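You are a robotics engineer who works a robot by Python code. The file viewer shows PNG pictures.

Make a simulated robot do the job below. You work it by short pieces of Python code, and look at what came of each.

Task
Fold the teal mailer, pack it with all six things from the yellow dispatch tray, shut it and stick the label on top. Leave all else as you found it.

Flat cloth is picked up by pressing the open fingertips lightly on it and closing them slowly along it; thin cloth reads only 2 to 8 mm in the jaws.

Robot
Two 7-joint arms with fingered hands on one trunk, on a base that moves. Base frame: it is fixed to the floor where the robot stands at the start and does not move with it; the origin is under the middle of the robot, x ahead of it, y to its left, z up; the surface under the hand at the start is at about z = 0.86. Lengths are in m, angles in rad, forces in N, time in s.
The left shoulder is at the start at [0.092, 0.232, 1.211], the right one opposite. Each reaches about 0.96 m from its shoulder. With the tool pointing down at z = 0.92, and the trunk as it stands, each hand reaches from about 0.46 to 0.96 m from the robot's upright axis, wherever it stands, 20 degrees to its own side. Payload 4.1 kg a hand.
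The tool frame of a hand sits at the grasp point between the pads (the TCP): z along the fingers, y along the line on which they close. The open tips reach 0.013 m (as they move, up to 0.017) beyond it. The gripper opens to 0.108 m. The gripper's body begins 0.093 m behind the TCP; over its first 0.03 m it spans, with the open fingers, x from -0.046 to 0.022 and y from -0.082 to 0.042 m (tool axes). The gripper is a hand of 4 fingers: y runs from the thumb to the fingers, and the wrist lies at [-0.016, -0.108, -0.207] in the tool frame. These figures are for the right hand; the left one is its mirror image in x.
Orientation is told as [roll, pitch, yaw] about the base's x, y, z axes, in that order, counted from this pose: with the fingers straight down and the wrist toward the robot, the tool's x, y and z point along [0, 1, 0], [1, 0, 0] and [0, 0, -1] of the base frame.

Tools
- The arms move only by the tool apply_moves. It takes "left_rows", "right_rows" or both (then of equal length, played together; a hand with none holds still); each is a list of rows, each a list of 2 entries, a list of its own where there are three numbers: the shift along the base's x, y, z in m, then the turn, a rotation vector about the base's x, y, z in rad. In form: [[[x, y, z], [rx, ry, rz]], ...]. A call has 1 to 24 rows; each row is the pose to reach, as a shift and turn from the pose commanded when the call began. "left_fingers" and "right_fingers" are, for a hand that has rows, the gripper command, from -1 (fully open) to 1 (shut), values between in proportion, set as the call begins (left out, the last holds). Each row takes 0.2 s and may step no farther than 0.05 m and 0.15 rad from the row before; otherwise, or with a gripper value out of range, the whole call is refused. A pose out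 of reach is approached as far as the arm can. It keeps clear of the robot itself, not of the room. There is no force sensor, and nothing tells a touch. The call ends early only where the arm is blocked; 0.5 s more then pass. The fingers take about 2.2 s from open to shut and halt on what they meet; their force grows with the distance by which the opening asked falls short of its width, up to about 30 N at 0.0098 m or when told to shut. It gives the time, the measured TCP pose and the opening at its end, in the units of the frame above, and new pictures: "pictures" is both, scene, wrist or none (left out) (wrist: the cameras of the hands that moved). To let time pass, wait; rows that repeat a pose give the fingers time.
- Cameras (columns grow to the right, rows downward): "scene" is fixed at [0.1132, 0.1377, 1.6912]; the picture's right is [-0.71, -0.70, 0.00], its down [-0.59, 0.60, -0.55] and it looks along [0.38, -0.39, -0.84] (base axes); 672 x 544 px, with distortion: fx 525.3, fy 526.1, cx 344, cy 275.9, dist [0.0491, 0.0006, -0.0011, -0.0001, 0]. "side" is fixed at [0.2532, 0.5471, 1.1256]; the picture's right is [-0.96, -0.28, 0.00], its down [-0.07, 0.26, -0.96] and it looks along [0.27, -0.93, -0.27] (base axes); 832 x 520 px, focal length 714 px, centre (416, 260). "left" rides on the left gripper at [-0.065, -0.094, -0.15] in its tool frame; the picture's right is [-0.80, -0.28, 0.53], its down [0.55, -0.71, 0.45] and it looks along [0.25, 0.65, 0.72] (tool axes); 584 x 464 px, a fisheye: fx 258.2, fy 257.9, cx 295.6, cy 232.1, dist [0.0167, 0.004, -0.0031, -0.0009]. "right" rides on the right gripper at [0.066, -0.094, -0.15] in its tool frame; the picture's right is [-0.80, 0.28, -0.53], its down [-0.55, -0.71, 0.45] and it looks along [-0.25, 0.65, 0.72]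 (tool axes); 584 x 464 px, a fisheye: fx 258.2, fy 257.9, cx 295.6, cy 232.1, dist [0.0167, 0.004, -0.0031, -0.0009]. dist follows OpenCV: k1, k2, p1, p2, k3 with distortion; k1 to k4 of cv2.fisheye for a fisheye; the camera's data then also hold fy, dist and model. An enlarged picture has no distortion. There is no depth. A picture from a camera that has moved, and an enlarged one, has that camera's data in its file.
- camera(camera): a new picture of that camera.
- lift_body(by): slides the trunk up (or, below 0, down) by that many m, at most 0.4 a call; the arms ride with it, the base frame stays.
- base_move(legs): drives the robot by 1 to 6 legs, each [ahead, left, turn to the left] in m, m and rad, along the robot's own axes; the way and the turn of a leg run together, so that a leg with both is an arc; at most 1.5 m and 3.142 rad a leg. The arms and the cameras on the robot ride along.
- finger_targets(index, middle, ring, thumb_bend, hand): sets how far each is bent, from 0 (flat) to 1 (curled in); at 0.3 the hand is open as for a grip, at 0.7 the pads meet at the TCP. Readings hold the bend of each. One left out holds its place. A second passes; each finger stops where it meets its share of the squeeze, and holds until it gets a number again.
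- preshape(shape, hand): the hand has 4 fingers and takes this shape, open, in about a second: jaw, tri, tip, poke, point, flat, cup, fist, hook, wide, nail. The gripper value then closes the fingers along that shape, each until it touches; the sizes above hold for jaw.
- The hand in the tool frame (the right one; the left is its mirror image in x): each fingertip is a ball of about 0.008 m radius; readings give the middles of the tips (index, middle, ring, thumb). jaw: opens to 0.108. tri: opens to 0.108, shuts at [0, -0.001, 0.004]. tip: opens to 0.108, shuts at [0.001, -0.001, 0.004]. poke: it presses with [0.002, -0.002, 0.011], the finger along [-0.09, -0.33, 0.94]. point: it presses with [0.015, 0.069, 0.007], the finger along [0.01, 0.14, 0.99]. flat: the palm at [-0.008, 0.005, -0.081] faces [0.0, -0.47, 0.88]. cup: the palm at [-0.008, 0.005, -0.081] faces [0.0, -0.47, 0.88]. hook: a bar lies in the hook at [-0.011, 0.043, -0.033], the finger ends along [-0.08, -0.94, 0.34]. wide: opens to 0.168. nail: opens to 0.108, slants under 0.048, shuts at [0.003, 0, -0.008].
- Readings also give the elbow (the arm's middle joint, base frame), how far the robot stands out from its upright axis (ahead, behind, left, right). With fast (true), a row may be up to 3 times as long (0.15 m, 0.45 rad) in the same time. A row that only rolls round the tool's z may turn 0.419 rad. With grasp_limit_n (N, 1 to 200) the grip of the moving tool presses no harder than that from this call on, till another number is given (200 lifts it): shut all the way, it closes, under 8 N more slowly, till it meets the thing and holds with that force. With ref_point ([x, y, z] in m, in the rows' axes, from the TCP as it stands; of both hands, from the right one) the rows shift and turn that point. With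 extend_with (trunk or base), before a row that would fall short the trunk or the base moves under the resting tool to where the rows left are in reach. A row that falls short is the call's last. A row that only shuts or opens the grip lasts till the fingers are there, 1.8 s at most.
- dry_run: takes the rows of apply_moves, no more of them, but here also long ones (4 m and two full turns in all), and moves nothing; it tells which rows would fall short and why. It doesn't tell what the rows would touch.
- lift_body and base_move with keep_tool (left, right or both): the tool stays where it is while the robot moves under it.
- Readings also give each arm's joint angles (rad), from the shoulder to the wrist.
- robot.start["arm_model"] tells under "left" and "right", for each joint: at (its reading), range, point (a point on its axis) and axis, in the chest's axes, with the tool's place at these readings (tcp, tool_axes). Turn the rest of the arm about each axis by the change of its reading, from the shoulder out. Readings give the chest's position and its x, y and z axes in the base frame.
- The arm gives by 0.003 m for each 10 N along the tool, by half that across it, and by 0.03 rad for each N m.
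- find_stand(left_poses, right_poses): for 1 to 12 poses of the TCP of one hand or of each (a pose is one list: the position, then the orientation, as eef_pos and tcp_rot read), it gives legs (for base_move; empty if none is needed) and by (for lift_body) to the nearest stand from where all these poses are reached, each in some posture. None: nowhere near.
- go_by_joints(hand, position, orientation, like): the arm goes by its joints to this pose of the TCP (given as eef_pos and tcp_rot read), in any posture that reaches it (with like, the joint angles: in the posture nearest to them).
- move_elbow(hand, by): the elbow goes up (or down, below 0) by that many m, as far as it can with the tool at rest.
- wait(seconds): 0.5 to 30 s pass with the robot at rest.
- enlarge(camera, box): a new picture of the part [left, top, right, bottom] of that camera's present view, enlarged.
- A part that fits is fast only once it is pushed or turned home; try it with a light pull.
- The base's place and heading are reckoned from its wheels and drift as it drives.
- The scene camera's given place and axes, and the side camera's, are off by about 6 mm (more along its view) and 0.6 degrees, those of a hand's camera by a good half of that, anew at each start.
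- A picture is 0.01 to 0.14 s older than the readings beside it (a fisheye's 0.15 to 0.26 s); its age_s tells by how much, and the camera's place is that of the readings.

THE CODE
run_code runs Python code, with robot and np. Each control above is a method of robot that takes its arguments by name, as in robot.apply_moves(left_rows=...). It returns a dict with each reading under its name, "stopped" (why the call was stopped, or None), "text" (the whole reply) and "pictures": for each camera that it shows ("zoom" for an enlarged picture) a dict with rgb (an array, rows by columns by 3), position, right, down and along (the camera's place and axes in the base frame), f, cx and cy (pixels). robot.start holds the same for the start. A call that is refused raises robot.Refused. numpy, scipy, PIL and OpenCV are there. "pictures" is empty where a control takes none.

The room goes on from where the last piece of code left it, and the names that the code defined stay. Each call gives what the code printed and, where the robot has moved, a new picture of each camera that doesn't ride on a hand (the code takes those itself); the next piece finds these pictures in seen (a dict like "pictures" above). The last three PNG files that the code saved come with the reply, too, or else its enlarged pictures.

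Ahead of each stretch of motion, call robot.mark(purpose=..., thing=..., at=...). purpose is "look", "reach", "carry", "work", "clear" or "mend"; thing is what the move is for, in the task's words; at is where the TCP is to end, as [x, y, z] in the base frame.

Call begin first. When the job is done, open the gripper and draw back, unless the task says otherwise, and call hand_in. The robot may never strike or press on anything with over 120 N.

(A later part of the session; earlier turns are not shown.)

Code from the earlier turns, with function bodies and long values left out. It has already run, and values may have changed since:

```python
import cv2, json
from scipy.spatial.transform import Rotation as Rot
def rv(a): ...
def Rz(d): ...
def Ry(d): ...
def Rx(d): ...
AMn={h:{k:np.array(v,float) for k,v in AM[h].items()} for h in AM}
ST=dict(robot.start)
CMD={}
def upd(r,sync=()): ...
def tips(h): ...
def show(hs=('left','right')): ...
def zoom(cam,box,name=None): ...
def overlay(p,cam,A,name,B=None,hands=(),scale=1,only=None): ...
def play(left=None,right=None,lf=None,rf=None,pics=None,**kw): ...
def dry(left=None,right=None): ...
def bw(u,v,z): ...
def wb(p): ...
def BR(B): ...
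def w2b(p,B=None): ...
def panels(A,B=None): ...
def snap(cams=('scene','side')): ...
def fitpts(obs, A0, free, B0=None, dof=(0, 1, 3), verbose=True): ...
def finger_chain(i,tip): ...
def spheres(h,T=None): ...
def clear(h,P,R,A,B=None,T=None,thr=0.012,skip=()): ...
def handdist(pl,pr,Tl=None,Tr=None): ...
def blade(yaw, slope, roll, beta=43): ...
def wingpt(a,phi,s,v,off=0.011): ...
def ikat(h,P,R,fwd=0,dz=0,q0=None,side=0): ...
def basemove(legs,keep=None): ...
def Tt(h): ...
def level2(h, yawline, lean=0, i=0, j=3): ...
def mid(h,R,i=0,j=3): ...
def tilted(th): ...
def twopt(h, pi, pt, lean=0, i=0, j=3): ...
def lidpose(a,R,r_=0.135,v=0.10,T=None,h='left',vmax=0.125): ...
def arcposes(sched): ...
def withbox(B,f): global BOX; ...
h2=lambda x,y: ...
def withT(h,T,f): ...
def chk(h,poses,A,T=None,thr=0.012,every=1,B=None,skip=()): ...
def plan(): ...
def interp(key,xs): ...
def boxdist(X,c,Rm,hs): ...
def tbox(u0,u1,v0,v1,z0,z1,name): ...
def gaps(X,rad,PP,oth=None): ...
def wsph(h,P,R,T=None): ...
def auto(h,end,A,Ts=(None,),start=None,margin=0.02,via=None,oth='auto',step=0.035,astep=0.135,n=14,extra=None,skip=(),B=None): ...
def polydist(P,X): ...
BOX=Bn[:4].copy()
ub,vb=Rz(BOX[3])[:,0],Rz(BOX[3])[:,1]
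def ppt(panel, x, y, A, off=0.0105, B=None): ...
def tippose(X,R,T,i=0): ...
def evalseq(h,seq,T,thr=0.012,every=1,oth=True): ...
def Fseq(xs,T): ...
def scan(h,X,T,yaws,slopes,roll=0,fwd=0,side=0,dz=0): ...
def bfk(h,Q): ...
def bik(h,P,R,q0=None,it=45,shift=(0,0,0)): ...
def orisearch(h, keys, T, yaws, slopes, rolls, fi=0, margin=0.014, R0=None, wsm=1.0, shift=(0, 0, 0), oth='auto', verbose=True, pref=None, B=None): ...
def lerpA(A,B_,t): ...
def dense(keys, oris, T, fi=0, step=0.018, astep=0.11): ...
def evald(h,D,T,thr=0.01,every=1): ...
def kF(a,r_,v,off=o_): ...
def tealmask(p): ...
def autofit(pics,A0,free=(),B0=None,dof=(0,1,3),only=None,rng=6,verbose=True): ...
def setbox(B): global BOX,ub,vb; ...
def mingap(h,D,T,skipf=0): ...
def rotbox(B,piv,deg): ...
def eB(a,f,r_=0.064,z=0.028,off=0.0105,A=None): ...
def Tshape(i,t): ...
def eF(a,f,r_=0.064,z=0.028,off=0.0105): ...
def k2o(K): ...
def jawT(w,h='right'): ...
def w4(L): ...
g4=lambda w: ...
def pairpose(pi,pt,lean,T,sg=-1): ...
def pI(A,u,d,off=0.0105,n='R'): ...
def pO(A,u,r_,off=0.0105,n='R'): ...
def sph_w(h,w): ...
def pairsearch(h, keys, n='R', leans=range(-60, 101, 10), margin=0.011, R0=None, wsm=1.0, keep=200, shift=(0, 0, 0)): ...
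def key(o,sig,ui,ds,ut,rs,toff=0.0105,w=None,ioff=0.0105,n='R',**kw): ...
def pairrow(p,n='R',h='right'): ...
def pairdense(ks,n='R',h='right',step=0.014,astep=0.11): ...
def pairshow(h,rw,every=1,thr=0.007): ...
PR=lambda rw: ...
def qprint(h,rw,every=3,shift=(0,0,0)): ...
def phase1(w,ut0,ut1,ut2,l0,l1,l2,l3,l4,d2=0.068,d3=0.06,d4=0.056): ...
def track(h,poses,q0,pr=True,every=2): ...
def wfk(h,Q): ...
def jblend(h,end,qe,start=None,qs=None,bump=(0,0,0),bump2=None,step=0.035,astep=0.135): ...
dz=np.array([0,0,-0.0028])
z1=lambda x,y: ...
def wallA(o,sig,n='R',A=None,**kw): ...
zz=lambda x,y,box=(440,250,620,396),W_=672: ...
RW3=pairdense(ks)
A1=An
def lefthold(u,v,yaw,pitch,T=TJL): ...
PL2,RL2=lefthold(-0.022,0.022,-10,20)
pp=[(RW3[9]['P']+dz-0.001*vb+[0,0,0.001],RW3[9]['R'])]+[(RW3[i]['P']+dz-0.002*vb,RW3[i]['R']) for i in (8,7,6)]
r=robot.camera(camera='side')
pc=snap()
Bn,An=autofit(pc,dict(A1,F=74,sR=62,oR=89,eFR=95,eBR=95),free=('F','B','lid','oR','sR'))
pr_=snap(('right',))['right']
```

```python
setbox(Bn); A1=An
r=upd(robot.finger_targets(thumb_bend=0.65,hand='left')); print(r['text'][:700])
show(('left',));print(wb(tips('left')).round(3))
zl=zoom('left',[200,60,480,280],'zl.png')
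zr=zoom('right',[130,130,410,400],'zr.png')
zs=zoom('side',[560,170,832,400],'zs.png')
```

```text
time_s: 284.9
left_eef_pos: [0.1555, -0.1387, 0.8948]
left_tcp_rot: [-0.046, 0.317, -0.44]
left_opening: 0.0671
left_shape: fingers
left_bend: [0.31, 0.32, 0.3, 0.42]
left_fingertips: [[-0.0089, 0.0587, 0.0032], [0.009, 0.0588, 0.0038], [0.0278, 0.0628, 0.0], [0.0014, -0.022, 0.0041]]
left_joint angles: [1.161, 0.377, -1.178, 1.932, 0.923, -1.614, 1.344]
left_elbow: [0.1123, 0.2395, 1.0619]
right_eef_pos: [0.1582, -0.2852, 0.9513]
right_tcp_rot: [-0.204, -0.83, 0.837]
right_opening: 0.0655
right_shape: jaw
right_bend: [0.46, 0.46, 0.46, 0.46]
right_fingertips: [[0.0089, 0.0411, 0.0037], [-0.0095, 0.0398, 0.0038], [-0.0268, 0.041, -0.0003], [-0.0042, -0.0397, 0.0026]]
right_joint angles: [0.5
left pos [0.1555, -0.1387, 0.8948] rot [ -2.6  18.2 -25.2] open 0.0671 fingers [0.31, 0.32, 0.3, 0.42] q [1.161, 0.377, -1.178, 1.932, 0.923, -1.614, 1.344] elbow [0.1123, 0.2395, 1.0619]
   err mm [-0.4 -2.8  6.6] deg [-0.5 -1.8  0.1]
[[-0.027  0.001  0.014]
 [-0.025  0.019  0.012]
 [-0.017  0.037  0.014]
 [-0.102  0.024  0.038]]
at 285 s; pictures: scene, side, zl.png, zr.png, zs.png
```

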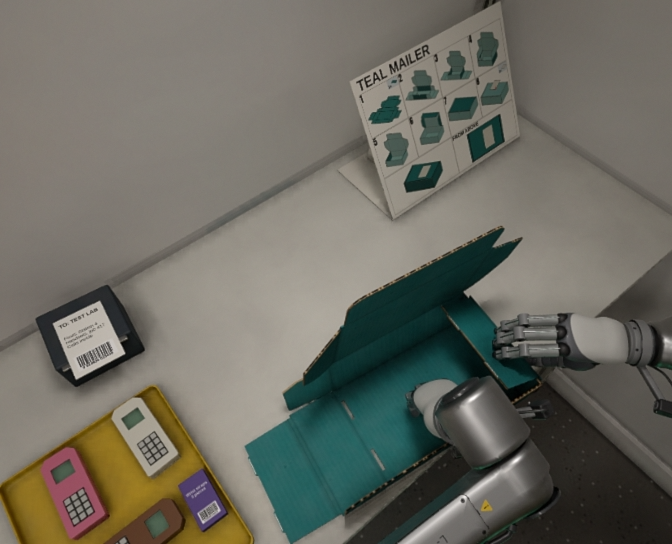

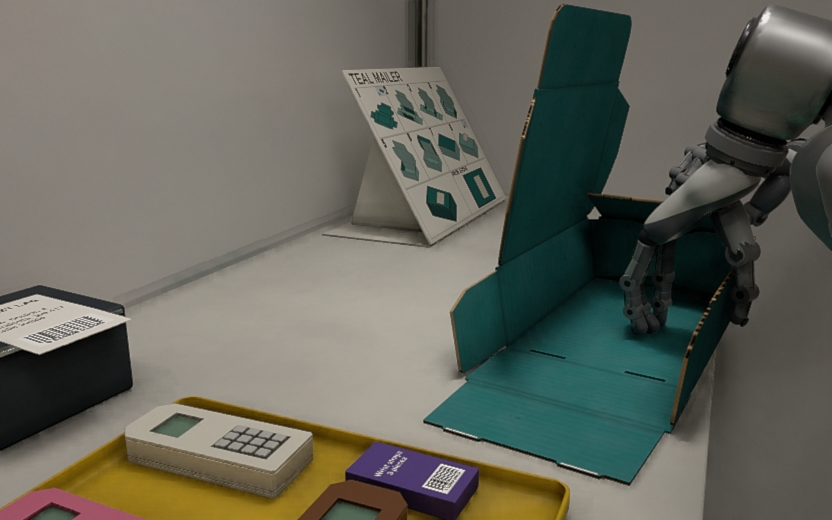

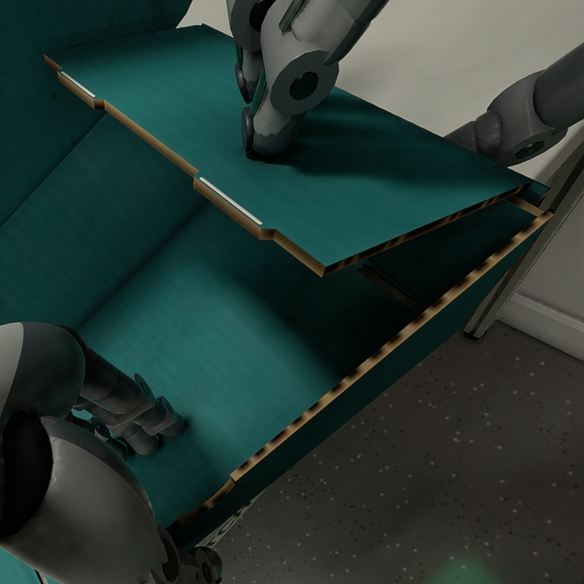

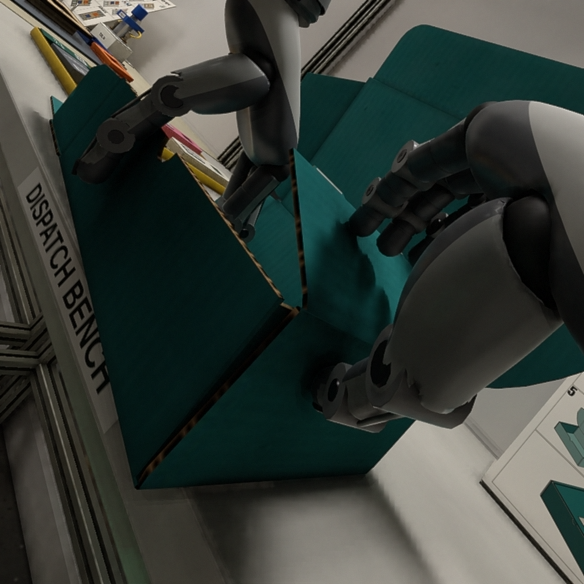

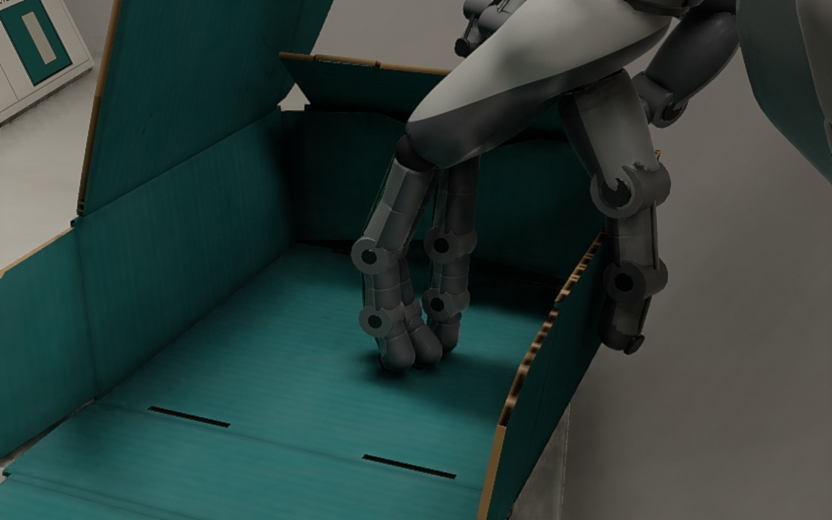

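```python
pc=snap()
Bn,An=autofit(pc,dict(A1,F=87,eFR=92,eBR=95),free=('F','B','lid','oR','sR'))
setbox(Bn);A1=An;A0=dict(A1,F=87,eFR=90,eBR=90,B=86)
print(wb(tips('right')).round(3))
base=dict(o=89,ioff=0.0095,toff=0.011)
ka=[dict(base,sig=62,ui=-0.030,d=0.059,ut=-0.045,r=0.059,lean=59.3,w=0.066),dict(sig=84,d=0.061,r=0.055,lean=64),dict(sig=102,d=0.061,r=0.05,lean=68,ut=-0.043)]
RWa=pairdense(ka)
kb=[dict(RWa[-1]['p'],w=None,r=RWa[-1]['r']),dict(sig=120,d=0.058,r=0.046,lean=71,ut=-0.041),dict(sig=140,d=0.054,r=0.042,lean=75,ui=-0.03,ut=-0.038),dict(sig=160,d=0.050,r=0.038,lean=78),dict(sig=180,d=0.047,r=0.035,lean=80)]
RWb=pairdense(kb,step=0.012)
pairshow('right',RWa+RWb)
PPa=[(r_['P']+dz,r_['R']) for r_ in RWa[1:]];PPb=[(r_['P']+dz,r_['R']) for r_ in RWb[1:]]
print(np.round((RWa[0]['P']+dz-CMD['right'][0])*1000,1))
dry(right=PPa+PPb)
o_=track('right',PPa+PPb,ST['right_joint angles'])
```

```text
[  0.227   -0.1786   0.8648 -15.3805] T [-0.1283  0.004 ] -7.7 {'F': 91.3, 'B': 81.4, 'wL': 20.0, 'lid': 18.1, 'eBL': -5.4, 'eBR': 95.0, 'eFR': 92.0, 'oR': 89.6, 'sR': 64.2, 'iR': 0.0} n [189, 234] med 0.52
[[-0.031 -0.089  0.118]
 [-0.016 -0.1    0.119]
 [-0.004 -0.112  0.125]
 [-0.045 -0.146  0.061]]
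0 o89 s62 i [-0.03  -0.087  0.12 ] t [-0.045 -0.144  0.063] r0.059 w0.066 mis0.2 e0.000 m0.16 eFR/thT:6 oR/thT:3 iR/idxT:1 
1 o89 s69 i [-0.03  -0.082  0.114] t [-0.045 -0.144  0.062] r0.058 w0.066 mis0.1 e0.000 m0.16 eFR/thT:6 oR/thT:3 iR/idxT:1 
2 o89 s77 i [-0.03  -0.078  0.107] t [-0.045 -0.144  0.061] r0.057 w0.066 mis-0.1 e0.000 m0.16 eFR/thT:6 oR/thT:3 iR/idxT:1 
3 o89 s84 i [-0.03  -0.075  0.1  ] t [-0.045 -0.144  0.059] r0.055 w0.066 mis0.0 e0.000 m0.17 eFR/thT:6 oR/thT:3 iR/idxT:1 iR/midT:7 
4 o89 s93 i [-0.03  -0.073  0.091] t [-0.044 -0.144  0.052] r0.048 w0.066 mis-0.0 e0.000 m0.19 eFR/thT:6 oR/thT:3 iR/idxT:1 iR/midT:5 
5 o89 s102 i [-0.03  -0.073  0.081] t [-0.043 -0.144  0.043] r0.039 w0.066 mis-0.1 e0.000 m0.22 eFR/thT:6 oR/thT:3 iR/idxT:1 iR/midT:4 
6 o89 s102 i [-0.03  -0.073  0.081] t [-0.043 -0.144  0.043] r0.039 w0.066 mis0.0 e0.000 m0.22 eFR/thT:6 oR/thT:3 iR/idxT:1 iR/midT:4 
7 o89 s108 i [-0.03  -0.074  0.075] t [-0.042 -0.144  0.045] r0.041 w0.061 mis0.0 e0.000 m0.23 eFR/thT:6 oR/thT:3 iR/idxT:1 iR/midT:3 
8 o89 s114 i [-0.03  -0.076  0.069] t [-0.041 -0.144  0.048] r0.044 w0.056 mis0.0 e0.000 m0.23 eFR/thT:6 oR/thT:3 iR/idxT:1 iR/midT:3 iR/ringT:7 
9 o89 s120 i [-0.03  -0.079  0.064] t [-0.041 -0.144  0.05 ] r0.046 w0.051 mis0.0 e0.000 m0.14 eFR/thT:6 oR/thT:3 iR/idxT:1 iR/midT:2 iR/ringT:6 
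10 o89 s130 i [-0.03  -0.084  0.058] t [-0.039 -0.144  0.048] r0.044 w0.045 mis0.0 e0.000 m0.08 eFR/thT:6 oR/thT:3 iR/midT:1 iR/idxT:1 iR/ringT:3 
11 o89 s140 i [-0.03  -0.09   0.052] t [-0.038 -0.144  0.046] r0.042 w0.038 mis0.0 e0.000 m0.04 eFR/thT:6 oR/thT:3 iR/ringT:-1 iR/midT:-1 iR/idxT:1 
12 o89 s150 i [-0.03  -0.096  0.048] t [-0.038 -0.144  0.044] r0.040 w0.031 mis0.0 e0.000 m0.00 eFR/thT:6 oR/thT:3 iR/ringT:-5 iR/midT:-3 iR/idxT:1 
13 o89 s160 i [-0.03  -0.103  0.045] t [-0.038 -0.144  0.042] r0.038 w0.024 mis0.0 e0.004 m0.00 eFR/thT:6 eBR/ringT:5 oR/thT:3 oR/ringT:6 iR/ringT:-6 iR/midT:-5 iR/ring3:-2 
14 o89 s170 i [-0.03  -0.11   0.044] t [-0.038 -0.144  0.041] r0.037 w0.017 mis0.0 e0.007 m0.00 eFR/ringT:2 eFR/midT:3 eFR/ring3:4 eBR/ringT:0 eBR/ring3:1 eBR/ring2:2 oR/ringT:-3 oR/ring3:1 oR/thT:3 sR/ring2:0 sR/ring3:5 iR/midT:-7 iR/ring3:-7 iR/ring2:-5 
15 o89 s180 i [-0.03  -0.118  0.043] t [-0.038 -0.144  0.039] r0.035 w0.010 mis0.0 e0.000 m0.01 eFR/midT:-6 eFR/mid3:-2 eFR/mid2:0 eBR/ring3:0 eBR/ring2:0 eBR/ringT:5 oR/ring2:-9 oR/ring3:-8 oR/midT:-3 sR/ring2:-6 sR/mid2:2 sR/ring1:3 iR/midT:-6 iR/mid3:-5 iR/ring2:-4 
[ 0.6  0.3 -0.1]
every row is in reach
right fingertips at the last pose, as now bent (base frame): [[0.189, -0.266, 0.906], [0.199, -0.281, 0.907], [0.21, -0.294, 0.913], [0.136, -0.327, 0.892]]
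0 [ 0.88  1.57 -1.35  2.35  2.06  0.37 -0.89] m0.16 e0.000 dq0.29 wrist [-0.16 -0.3   0.17] elb [-0.52 -0.48  0.35]
2 [ 1.32  1.55 -1.76  2.34  2.31  0.33 -1.07] m0.17 e0.000 dq0.22 wrist [-0.15 -0.29  0.19] elb [-0.48 -0.46  0.4 ]
4 [ 1.33  1.51 -1.8   2.29  2.21  0.26 -0.97] m0.22 e0.000 dq0.09 wrist [-0.13 -0.29  0.18] elb [-0.47 -0.46  0.4 ]
6 [ 1.8   1.37 -2.26  2.28  2.49  0.3  -1.11] m0.24 e0.000 dq0.22 wrist [-0.12 -0.27  0.21] elb [-0.43 -0.41  0.47]
8 [ 2.    1.2  -2.48  2.25  2.57  0.32 -1.06] m0.08 e0.000 dq0.07 wrist [-0.11 -0.25  0.23] elb [-0.39 -0.36  0.52]
10 [ 2.06  1.11 -2.56  2.23  2.58  0.31 -0.96] m0.00 e0.000 dq0.04 wrist [-0.1  -0.24  0.24] elb [-0.38 -0.33  0.53]
12 [ 2.06  1.11 -2.57  2.22  2.66  0.34 -0.92] m0.00 e0.005 dq0.05 wrist [-0.11 -0.24  0.23] elb [-0.38 -0.33  0.53]
13 [ 2.02  1.16 -2.55  2.23  2.66  0.38 -0.85] m0.01 e0.000 dq0.07 wrist [-0.11 -0.26  0.22] elb [-0.39 -0.35  0.52]
at 285 s; pictures: scene, side
```

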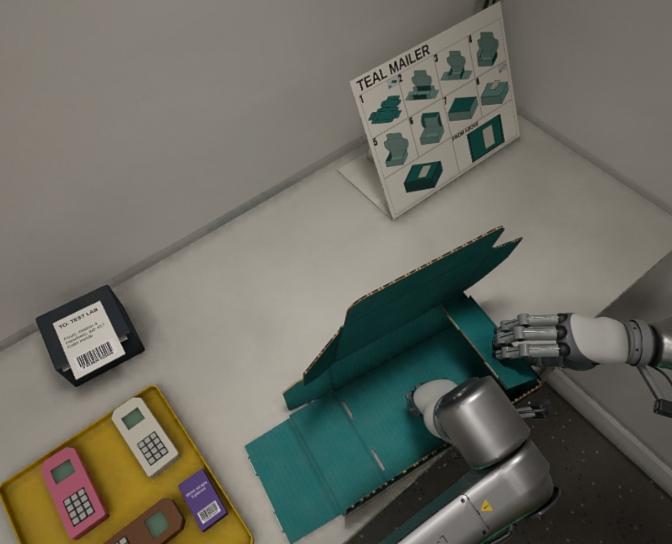

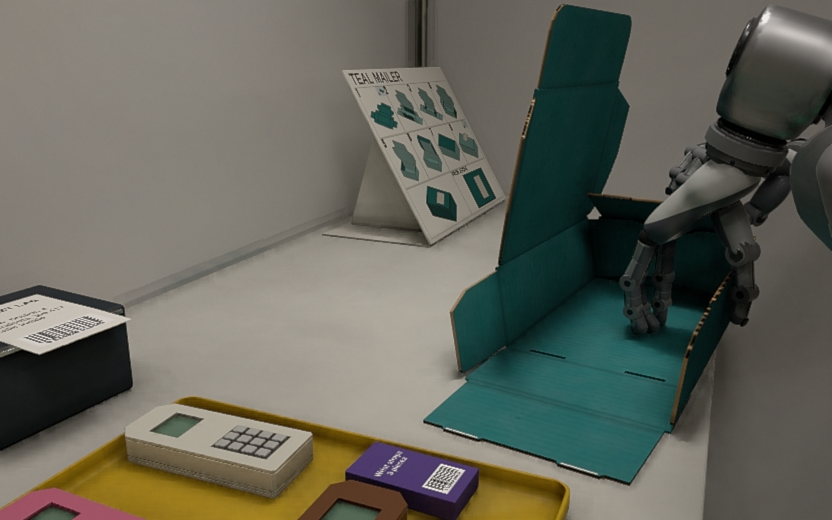

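```python
ka=[dict(base,sig=62,ui=-0.030,d=0.059,ut=-0.045,r=0.059,lean=59.3,w=0.066),dict(sig=84,d=0.061,r=0.055,lean=63,ui=-0.032,ut=-0.044),dict(sig=102,d=0.061,r=0.05,lean=66,ui=-0.034,ut=-0.042)]
RWa=pairdense(ka)
kb=[dict(RWa[-1]['p'],w=None,r=RWa[-1]['r']),dict(sig=120,d=0.058,r=0.042,lean=67,ui=-0.035,ut=-0.039),dict(sig=140,d=0.054,r=0.039,lean=68,ui=-0.036,ut=-0.035),dict(sig=160,d=0.051,r=0.035,lean=69,ui=-0.037,ut=-0.032),dict(sig=180,d=0.048,r=0.033,lean=70,ui=-0.038,ut=-0.031)]
RWb=pairdense(kb,step=0.012)
pairshow('right',RWa+RWb)
PPa=[(r_['P']+dz,r_['R']) for r_ in RWa[1:]];PPb=[(r_['P']+dz,r_['R']) for r_ in RWb[1:]]
dry(right=PPa+PPb)
o_=track('right',PPa+PPb,ST['right_joint angles'])
print(AMn['right']['range'].round(2).tolist())
print((BR(BOX).T@RWb[-1]['R']).round(2))
```

```text
0 o89 s62 i [-0.03  -0.087  0.12 ] t [-0.045 -0.144  0.063] r0.059 w0.066 mis0.2 e0.000 m0.16 eFR/thT:6 oR/thT:3 iR/idxT:1 
1 o89 s69 i [-0.03  -0.082  0.114] t [-0.044 -0.144  0.062] r0.058 w0.066 mis-0.1 e0.000 m0.16 eFR/thT:6 oR/thT:3 iR/idxT:1 
2 o89 s77 i [-0.031 -0.078  0.107] t [-0.044 -0.144  0.06 ] r0.056 w0.066 mis0.1 e0.000 m0.16 eFR/thT:6 oR/thT:3 iR/idxT:1 
3 o89 s84 i [-0.032 -0.075  0.1  ] t [-0.044 -0.144  0.058] r0.054 w0.066 mis0.0 e0.000 m0.17 eFR/thT:6 oR/thT:3 iR/idxT:1 
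4 o89 s93 i [-0.033 -0.073  0.091] t [-0.043 -0.144  0.051] r0.047 w0.066 mis0.1 e0.000 m0.19 eFR/thT:6 oR/thT:3 iR/idxT:1 iR/midT:6 
5 o89 s102 i [-0.034 -0.073  0.081] t [-0.042 -0.144  0.041] r0.037 w0.066 mis-0.0 e0.000 m0.21 eFR/thT:6 oR/thT:3 iR/idxT:1 iR/midT:5 
6 o89 s102 i [-0.034 -0.073  0.081] t [-0.042 -0.144  0.041] r0.037 w0.066 mis0.0 e0.000 m0.21 eFR/thT:6 oR/thT:3 iR/idxT:1 iR/midT:5 
7 o89 s108 i [-0.034 -0.074  0.075] t [-0.041 -0.144  0.043] r0.039 w0.061 mis0.0 e0.000 m0.22 eFR/thT:6 oR/thT:3 iR/idxT:1 iR/midT:4 
8 o89 s114 i [-0.034 -0.076  0.069] t [-0.04  -0.144  0.045] r0.040 w0.056 mis0.0 e0.000 m0.22 eFR/thT:6 oR/thT:3 iR/idxT:1 iR/midT:4 
9 o89 s120 i [-0.035 -0.079  0.064] t [-0.039 -0.144  0.046] r0.042 w0.052 mis0.0 e0.000 m0.23 eFR/thT:6 oR/thT:3 iR/idxT:1 iR/midT:4 
10 o89 s130 i [-0.035 -0.084  0.058] t [-0.037 -0.144  0.045] r0.041 w0.045 mis0.0 e0.000 m0.24 eFR/thT:6 oR/thT:3 iR/idxT:1 iR/midT:3 iR/ringT:7 
11 o89 s140 i [-0.036 -0.09   0.052] t [-0.035 -0.144  0.043] r0.039 w0.038 mis0.0 e0.000 m0.23 eFR/thT:6 oR/thT:3 iR/idxT:1 iR/midT:2 iR/ringT:5 
12 o89 s150 i [-0.036 -0.096  0.048] t [-0.033 -0.144  0.041] r0.037 w0.031 mis0.0 e0.000 m0.22 eFR/thT:6 oR/thT:3 iR/idxT:1 iR/midT:2 iR/ringT:3 
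13 o89 s160 i [-0.037 -0.103  0.044] t [-0.032 -0.144  0.039] r0.035 w0.024 mis0.0 e0.000 m0.28 eFR/thT:6 oR/thT:3 iR/ringT:1 iR/midT:1 iR/idxT:1 
14 o89 s170 i [-0.037 -0.11   0.043] t [-0.031 -0.144  0.038] r0.034 w0.017 mis0.0 e0.000 m0.29 eFR/thT:6 eFR/ringT:7 oR/thT:3 iR/ringT:-2 iR/midT:0 iR/idxT:1 
15 o89 s180 i [-0.038 -0.118  0.042] t [-0.031 -0.144  0.037] r0.033 w0.010 mis0.0 e0.000 m0.31 eFR/ringT:0 eFR/ring3:1 eFR/midT:2 eBR/ringT:7 oR/ringT:2 oR/thT:3 oR/ring3:4 sR/ring2:-1 sR/idx2:1 sR/ring3:2 iR/ringT:-4 iR/ring3:-2 iR/ring2:-1 
every row is in reach
right fingertips at the last pose, as now bent (base frame): [[0.168, -0.256, 0.908], [0.183, -0.264, 0.913], [0.198, -0.27, 0.923], [0.156, -0.335, 0.888]]
0 [ 0.85  1.57 -1.33  2.35  2.04  0.37 -0.89] m0.16 e0.000 dq0.26 wrist [-0.16 -0.3   0.16] elb [-0.52 -0.48  0.35]
2 [ 1.21  1.56 -1.66  2.34  2.24  0.31 -1.06] m0.17 e0.000 dq0.19 wrist [-0.15 -0.29  0.18] elb [-0.49 -0.47  0.39]
4 [ 1.16  1.53 -1.64  2.3   2.09  0.24 -0.95] m0.21 e0.000 dq0.12 wrist [-0.13 -0.29  0.17] elb [-0.49 -0.47  0.38]
6 [ 1.6   1.45 -2.06  2.29  2.36  0.26 -1.16] m0.23 e0.000 dq0.21 wrist [-0.13 -0.28  0.2 ] elb [-0.45 -0.44  0.43]
8 [ 1.82  1.35 -2.3   2.27  2.46  0.27 -1.22] m0.25 e0.000 dq0.07 wrist [-0.12 -0.26  0.21] elb [-0.42 -0.4   0.47]
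10 [ 1.86  1.32 -2.34  2.24  2.4   0.21 -1.19] m0.23 e0.000 dq0.04 wrist [-0.11 -0.26  0.22] elb [-0.41 -0.4   0.48]
12 [ 1.7   1.41 -2.18  2.22  2.14  0.08 -1.03] m0.29 e0.000 dq0.15 wrist [-0.09 -0.28  0.21] elb [-0.43 -0.42  0.45]
13 [ 0.93  1.5  -1.27  2.2   1.84 -0.23 -0.87] m0.31 e0.000 dq0.90 wrist [-0.09 -0.3   0.2 ] elb [-0.49 -0.47  0.34]
[[-1.15, 2.97], [-0.4, 2.57], [-2.57, 2.57], [0.03, 2.51], [-2.86, 2.86], [-2.01, 2.01], [-3.0, 3.0]]
[[-0.95  0.04  0.32]
 [ 0.13  0.95  0.28]
 [-0.29  0.31 -0.9 ]]
at 285 s; pictures: scene, side
```

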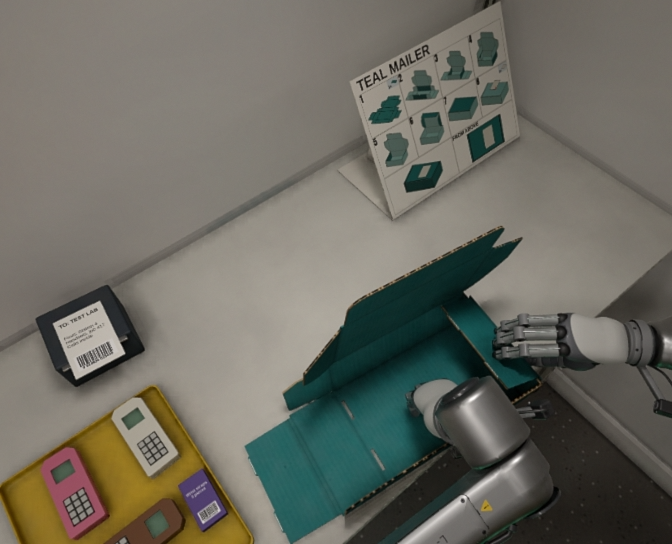

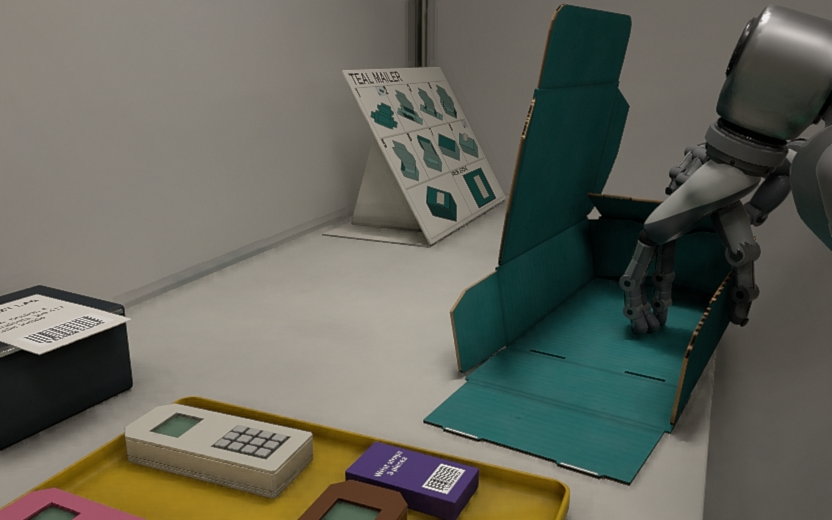

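```python
robot.mark(purpose='work',thing='inner right wall of the teal mailer',at=[float(a) for a in PPa[-1][0]])
r=play(right=PPa)
show();print(wb(tips('right')).round(3))
zl=zoom('left',[200,60,480,280],'zl.png')
zr=zoom('right',[130,130,410,400],'zr.png')
zs=zoom('side',[560,170,832,400],'zs.png')
```

```text
left pos [0.1555, -0.1387, 0.8947] rot [ -2.6  18.2 -25.2] open 0.067 fingers [0.31, 0.32, 0.3, 0.42] q [1.161, 0.377, -1.18, 1.934, 0.923, -1.614, 1.344] elbow [0.111, 0.2395, 1.064]
   err mm [-0.4 -2.8  6.5] deg [-0.5 -1.8  0.1]
right pos [0.1624, -0.2763, 0.925] rot [-15.8 -33.   58.7] open 0.0669 jaw [0.45, 0.45, 0.46, 0.45] q [0.956, 1.539, -1.328, 2.285, 2.407, 0.12, -1.255] elbow [-0.2046, -0.6077, 1.2208]
   err mm [ 0.4 -0.7  2.9] deg [ 0.3 -0.   0. ]
[[-0.033 -0.071  0.083]
 [-0.017 -0.08   0.086]
 [-0.003 -0.089  0.094]
 [-0.041 -0.145  0.041]]
at 286 s; pictures: scene, side, zl.png, zr.png, zs.png
```

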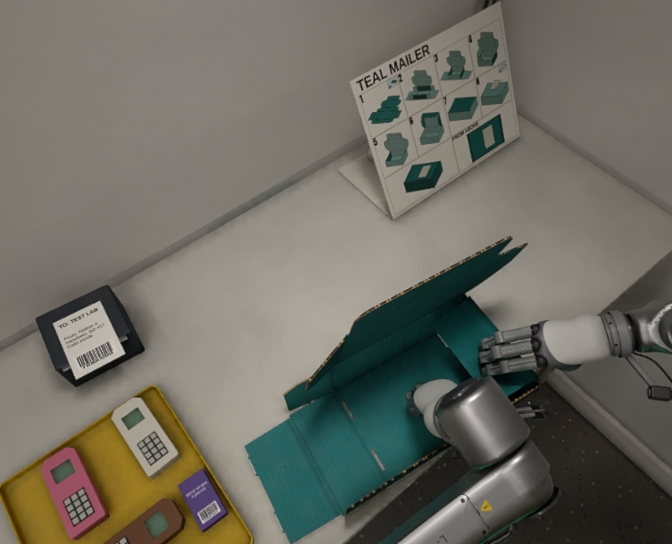

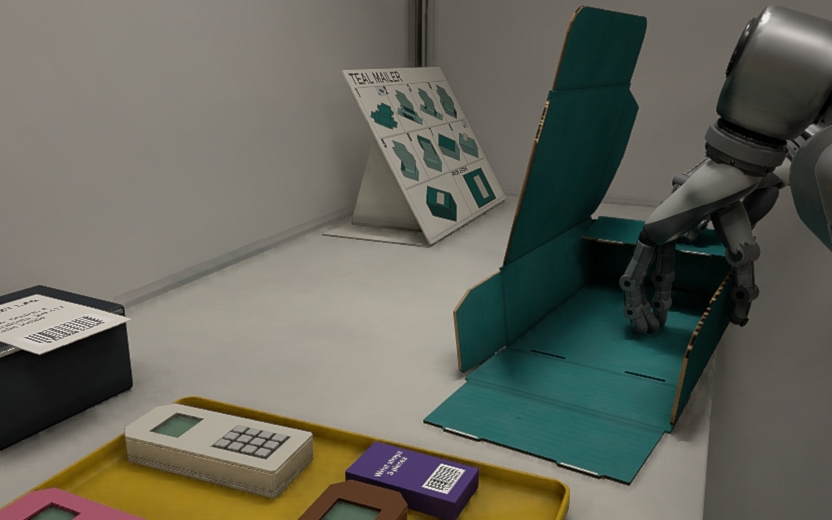

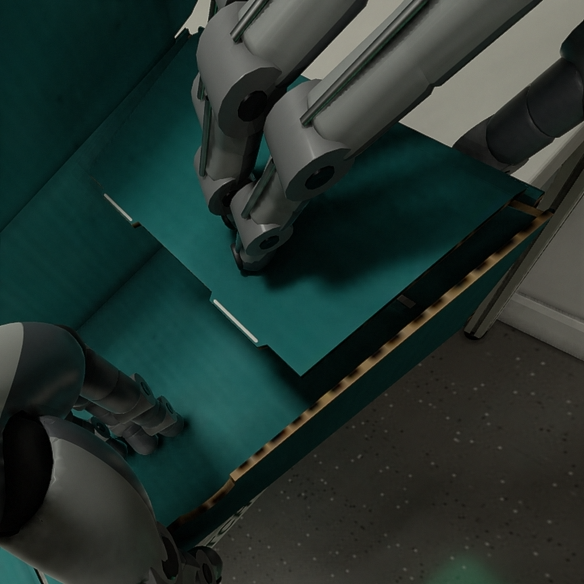

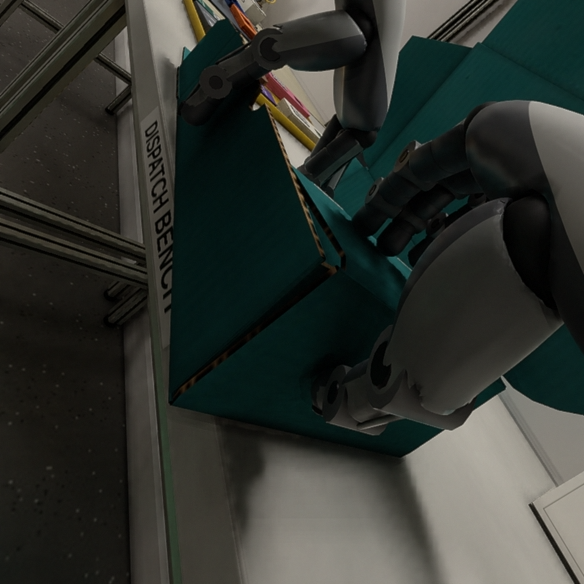

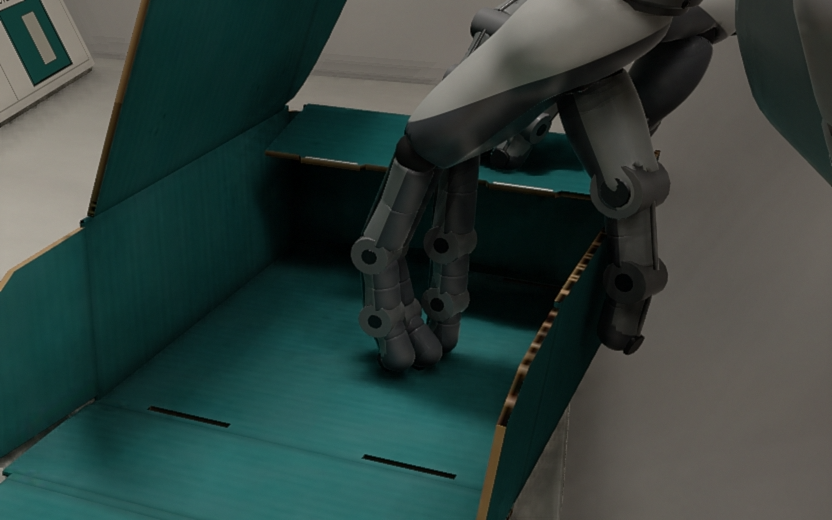

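```python
def sigd(X,n='R',o=90):
    # angle and distance of a tip on the inner wall (approx.)
    p=wb(X);sg=-1 if n=='R' else 1
    a=np.array([0.1333-0.005-sg*p[1],p[2]-0.079]);L=np.linalg.norm(a);ang=np.degrees(np.arctan2(a[0],a[1]))+np.degrees(np.arcsin(min(1,0.0095/L)))
    return round(ang),round(L,3)
def boxR(lean,elev,yaw=0,n='R'):
    # pinch across a side wall, thumb outside; lean 90 = straight down
    sg=-1 if n=='R' else 1
    y=np.array([0,-sg,0.]);z=np.array([np.cos(np.radians(lean)),0,-np.sin(np.radians(lean))]);M=np.c_[np.cross(y,z),y,z]
    return Rz(BOX[3]+yaw)@Rx(-sg*elev)@M
Rf=boxR(70,4,0);Rc=CMD['right'][1];w_=Rot.from_matrix(Rf@Rc.T).as_rotvec();print(np.degrees(np.linalg.norm(w_)))
plan=[(0.056,0.29,0.043,-0.0465),(0.046,0.58,0.044,-0.0465),(0.036,0.80,0.042,-0.0465),(0.027,0.95,0.039,-0.0465),(0.020,1.0,0.036,-0.0455),(0.010,1.0,0.034,-0.044)]
PPb=[]
for w,t,zt,vt in plan:
    R=rv(w_*t)@Rc;T=jawT(w,'right');P=bw(-0.041+0.004*t,vt-0.1,zt)-R@T[3];PPb.append((P,R));X=P+T@R.T
    print(w,wb(X[0]).round(3),[sigd(x) for x in X[:3]],clear('right',P-dz,R,wallA(90,min(180,sigd(X[0])[0])),T=T,thr=0.004))
dry(right=PPb);o_=track('right',PPb,ST['right_joint angles'],every=1)
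```

```text
32.40269620927595
0.056 [-0.038 -0.078  0.068] [(113, np.float64(0.051)), (109, np.float64(0.045)), (100, np.float64(0.038))] iR/idxT:2
0.046 [-0.042 -0.085  0.056] [(129, np.float64(0.049)), (125, np.float64(0.043)), (117, np.float64(0.036))] iR/idxT:1 iR/midT:4
0.036 [-0.045 -0.094  0.046] [(145, np.float64(0.048)), (142, np.float64(0.042)), (135, np.float64(0.035))] iR/idxT:0 iR/midT:2
0.027 [-0.046 -0.103  0.039] [(159, np.float64(0.048)), (157, np.float64(0.042)), (152, np.float64(0.034))] iR/idxT:-1 iR/midT:1 iR/ringT:3
0.02 [-0.046 -0.109  0.034] [(168, np.float64(0.049)), (166, np.float64(0.043)), (163, np.float64(0.034))] iR/idxT:0 iR/midT:1 iR/ringT:2
0.01 [-0.045 -0.117  0.032] [(178, np.float64(0.048)), (178, np.float64(0.042)), (179, np.float64(0.032))] oR/thT:3 iR/ringT:-1 iR/midT:-1 iR/idxT:0
every row is in reach
right fingertips at the last pose, as now bent (base frame): [[0.161, -0.251, 0.894], [0.177, -0.257, 0.9], [0.191, -0.262, 0.91], [0.15, -0.335, 0.894]]
0 [ 1.49  1.49 -1.95  2.28  2.21  0.18 -1.06] m0.23 e0.000 dq0.62 wrist [-0.12 -0.28  0.2 ] elb [-0.46 -0.45  0.42]
1 [ 1.77  1.4  -2.23  2.26  2.3   0.15 -1.14] m0.25 e0.000 dq0.28 wrist [-0.11 -0.27  0.22] elb [-0.43 -0.42  0.46]
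2 [ 1.91  1.3  -2.38  2.24  2.34  0.14 -1.17] m0.18 e0.000 dq0.15 wrist [-0.1  -0.26  0.23] elb [-0.41 -0.39  0.49]
3 [ 1.98  1.23 -2.46  2.23  2.35  0.14 -1.18] m0.10 e0.000 dq0.08 wrist [-0.1  -0.25  0.23] elb [-0.4  -0.37  0.51]
4 [ 1.99  1.21 -2.48  2.23  2.35  0.14 -1.18] m0.08 e0.000 dq0.02 wrist [-0.09 -0.25  0.23] elb [-0.39 -0.36  0.51]
5 [ 1.98  1.22 -2.48  2.22  2.34  0.13 -1.18] m0.09 e0.000 dq0.01 wrist [-0.09 -0.25  0.23] elb [-0.39 -0.36  0.51]
at 286 s; pictures: scene, side
```

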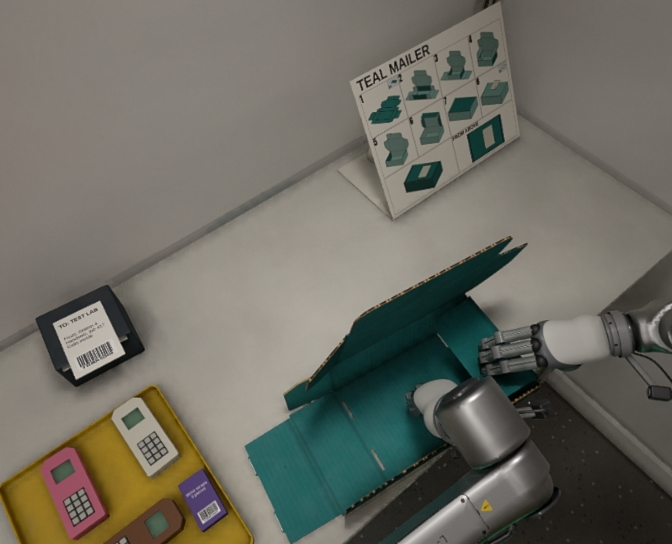

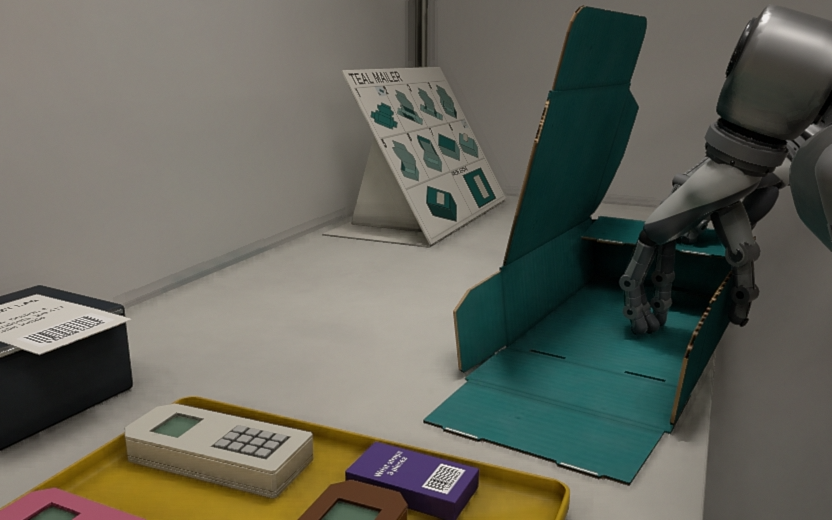

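```python
plan=[(0.056,0.26,0.040,-0.0465),(0.046,0.52,0.040,-0.0470),(0.036,0.76,0.038,-0.0465),(0.027,0.93,0.036,-0.0465),(0.020,1.0,0.034,-0.0455),(0.010,1.0,0.032,-0.044)]
PPb=[]
for w,t,zt,vt in plan:
    R=rv(w_*t)@Rc;T=jawT(w,'right');P=bw(-0.041+0.006*t,vt-0.1,zt)-R@T[3];PPb.append((P,R));X=P+T@R.T
    print(w,wb(X[0]).round(3),[sigd(x) for x in X[:1]])
robot.mark(purpose='work',thing='inner right wall of the teal mailer',at=[float(a) for a in PPb[2][0]])
t0=ST['time_s'];r=play(right=PPb[:3],rf=g4(0.036));print(ST['time_s']-t0)
show();print(wb(tips('right')).round(3))
zl=zoom('left',[200,60,480,280],'zl.png')
zr=zoom('right',[130,130,410,400],'zr.png')
zs=zoom('side',[560,170,832,400],'zs.png')
```

```text
0.056 [-0.037 -0.079  0.066] [(115, np.float64(0.051))]
0.046 [-0.041 -0.086  0.054] [(132, np.float64(0.049))]
0.036 [-0.043 -0.094  0.043] [(147, np.float64(0.05))]
0.027 [-0.044 -0.103  0.036] [(160, np.float64(0.05))]
0.02 [-0.044 -0.109  0.032] [(168, np.float64(0.051))]
0.01 [-0.043 -0.117  0.03 ] [(178, np.float64(0.05))]
1.1000000000000227
left pos [0.1556, -0.1385, 0.8947] rot [ -2.8  18.1 -25.3] open 0.0668 fingers [0.31, 0.32, 0.3, 0.42] q [1.162, 0.375, -1.18, 1.932, 0.923, -1.616, 1.346] elbow [0.111, 0.2395, 1.064]
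   err mm [-0.3 -2.6  6.5] deg [-0.6 -1.8  0.1]
right pos [0.1591, -0.285, 0.9067] rot [-19.9 -11.3  71.4] open 0.051 jaw [0.49, 0.51, 0.53, 0.54] q [1.826, 1.356, -2.231, 2.206, 2.672, 0.058, -1.506] elbow [-0.116, -0.5461, 1.3406]
   err mm [0.4 0.3 1.3] deg [ 0.3 -0.2  0.2]
[[-0.042 -0.084  0.048]
 [-0.025 -0.088  0.053]
 [-0.011 -0.093  0.061]
 [-0.036 -0.149  0.038]]
at 288 s; pictures: scene, side, zl.png, zr.png, zs.png
```

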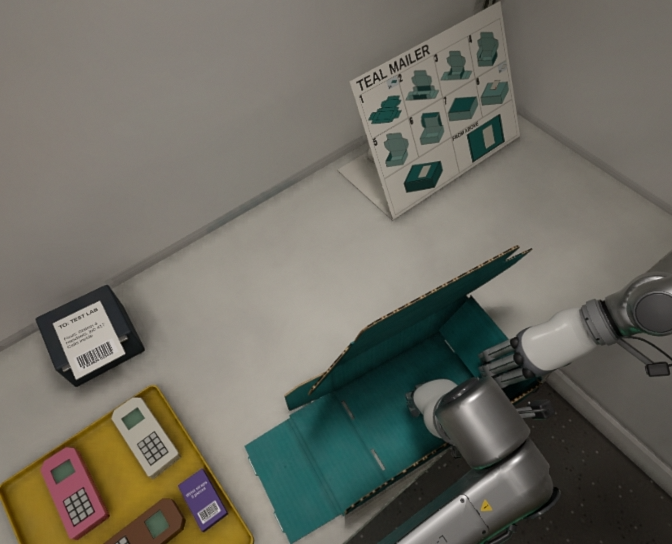

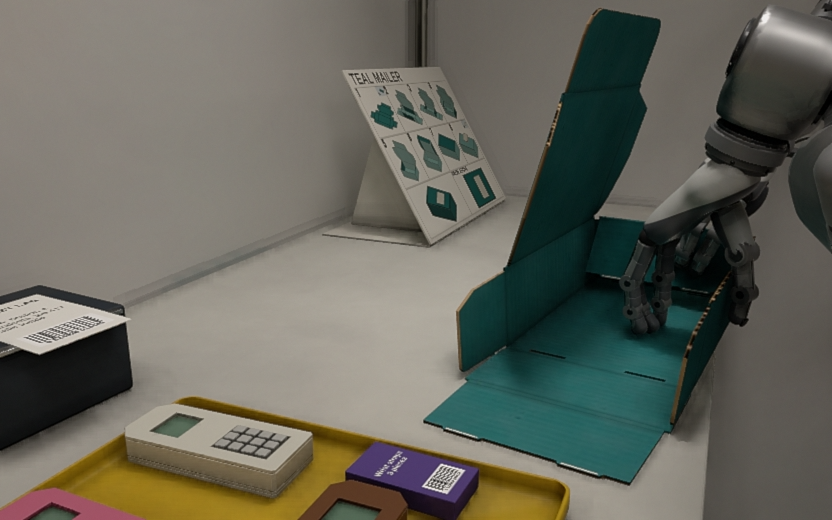

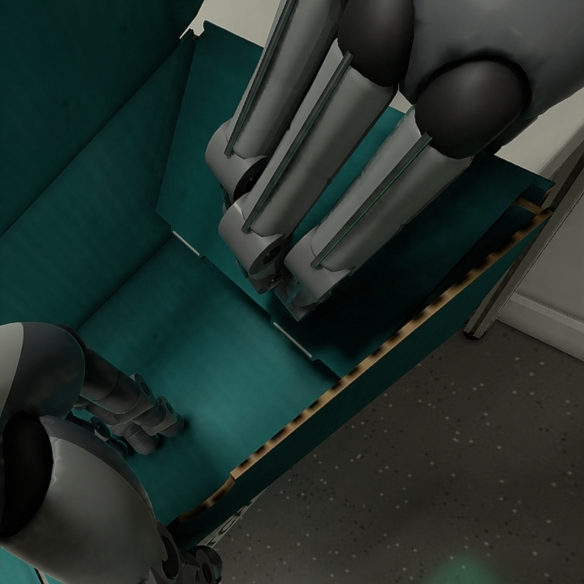

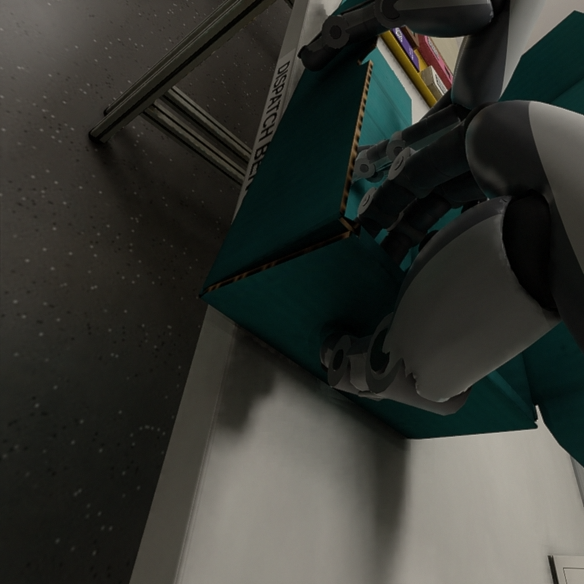

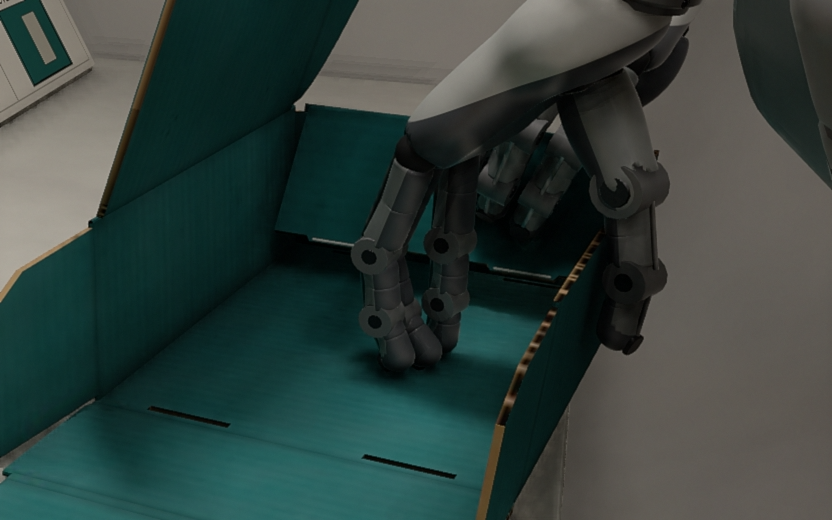

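```python
import re
def nowtips(h):
    t=robot.dry_run(**{h+'_rows':[[[0,0,0],[0,0,0]]]})['text'];X=np.array(json.loads(re.search(h+r' fingertips[^\[]*(\[\[.*?\]\])',t).group(1)))
    return X
X=nowtips('right');print(wb(X).round(3), np.linalg.norm(X[0]-X[3]))
print(wb(nowtips('left')).round(3))
pc=snap()
Bn,An=autofit(pc,dict(A1,F=88,B=88,oR=87,sR=105,iR=35,eFR=88,eBR=88),free=('F','B','lid','oR','sR','iR'))
overlay(pc['side'],'side',An,'o1.png',B=Bn,hands=('right',),scale=2)
```

```text
[[-0.042 -0.089  0.045]
 [-0.024 -0.093  0.051]
 [-0.01  -0.1    0.059]
 [-0.036 -0.146  0.038]] 0.05812916651733448
[[-0.027  0.004  0.005]
 [-0.025  0.023  0.004]
 [-0.016  0.04   0.005]
 [-0.101  0.027  0.032]]
[  0.2271  -0.1789   0.8648 -15.3065] T [-0.1282  0.0037] -7.6 {'F': 92.2, 'B': 88.6, 'wL': 20.0, 'lid': 16.5, 'eBL': -5.4, 'eBR': 88.0, 'eFR': 88.0, 'oR': 89.3, 'sR': 89.1, 'iR': 46.4} n [179, 254] med 0.52
at 288 s; pictures: scene, side, o1.png
```

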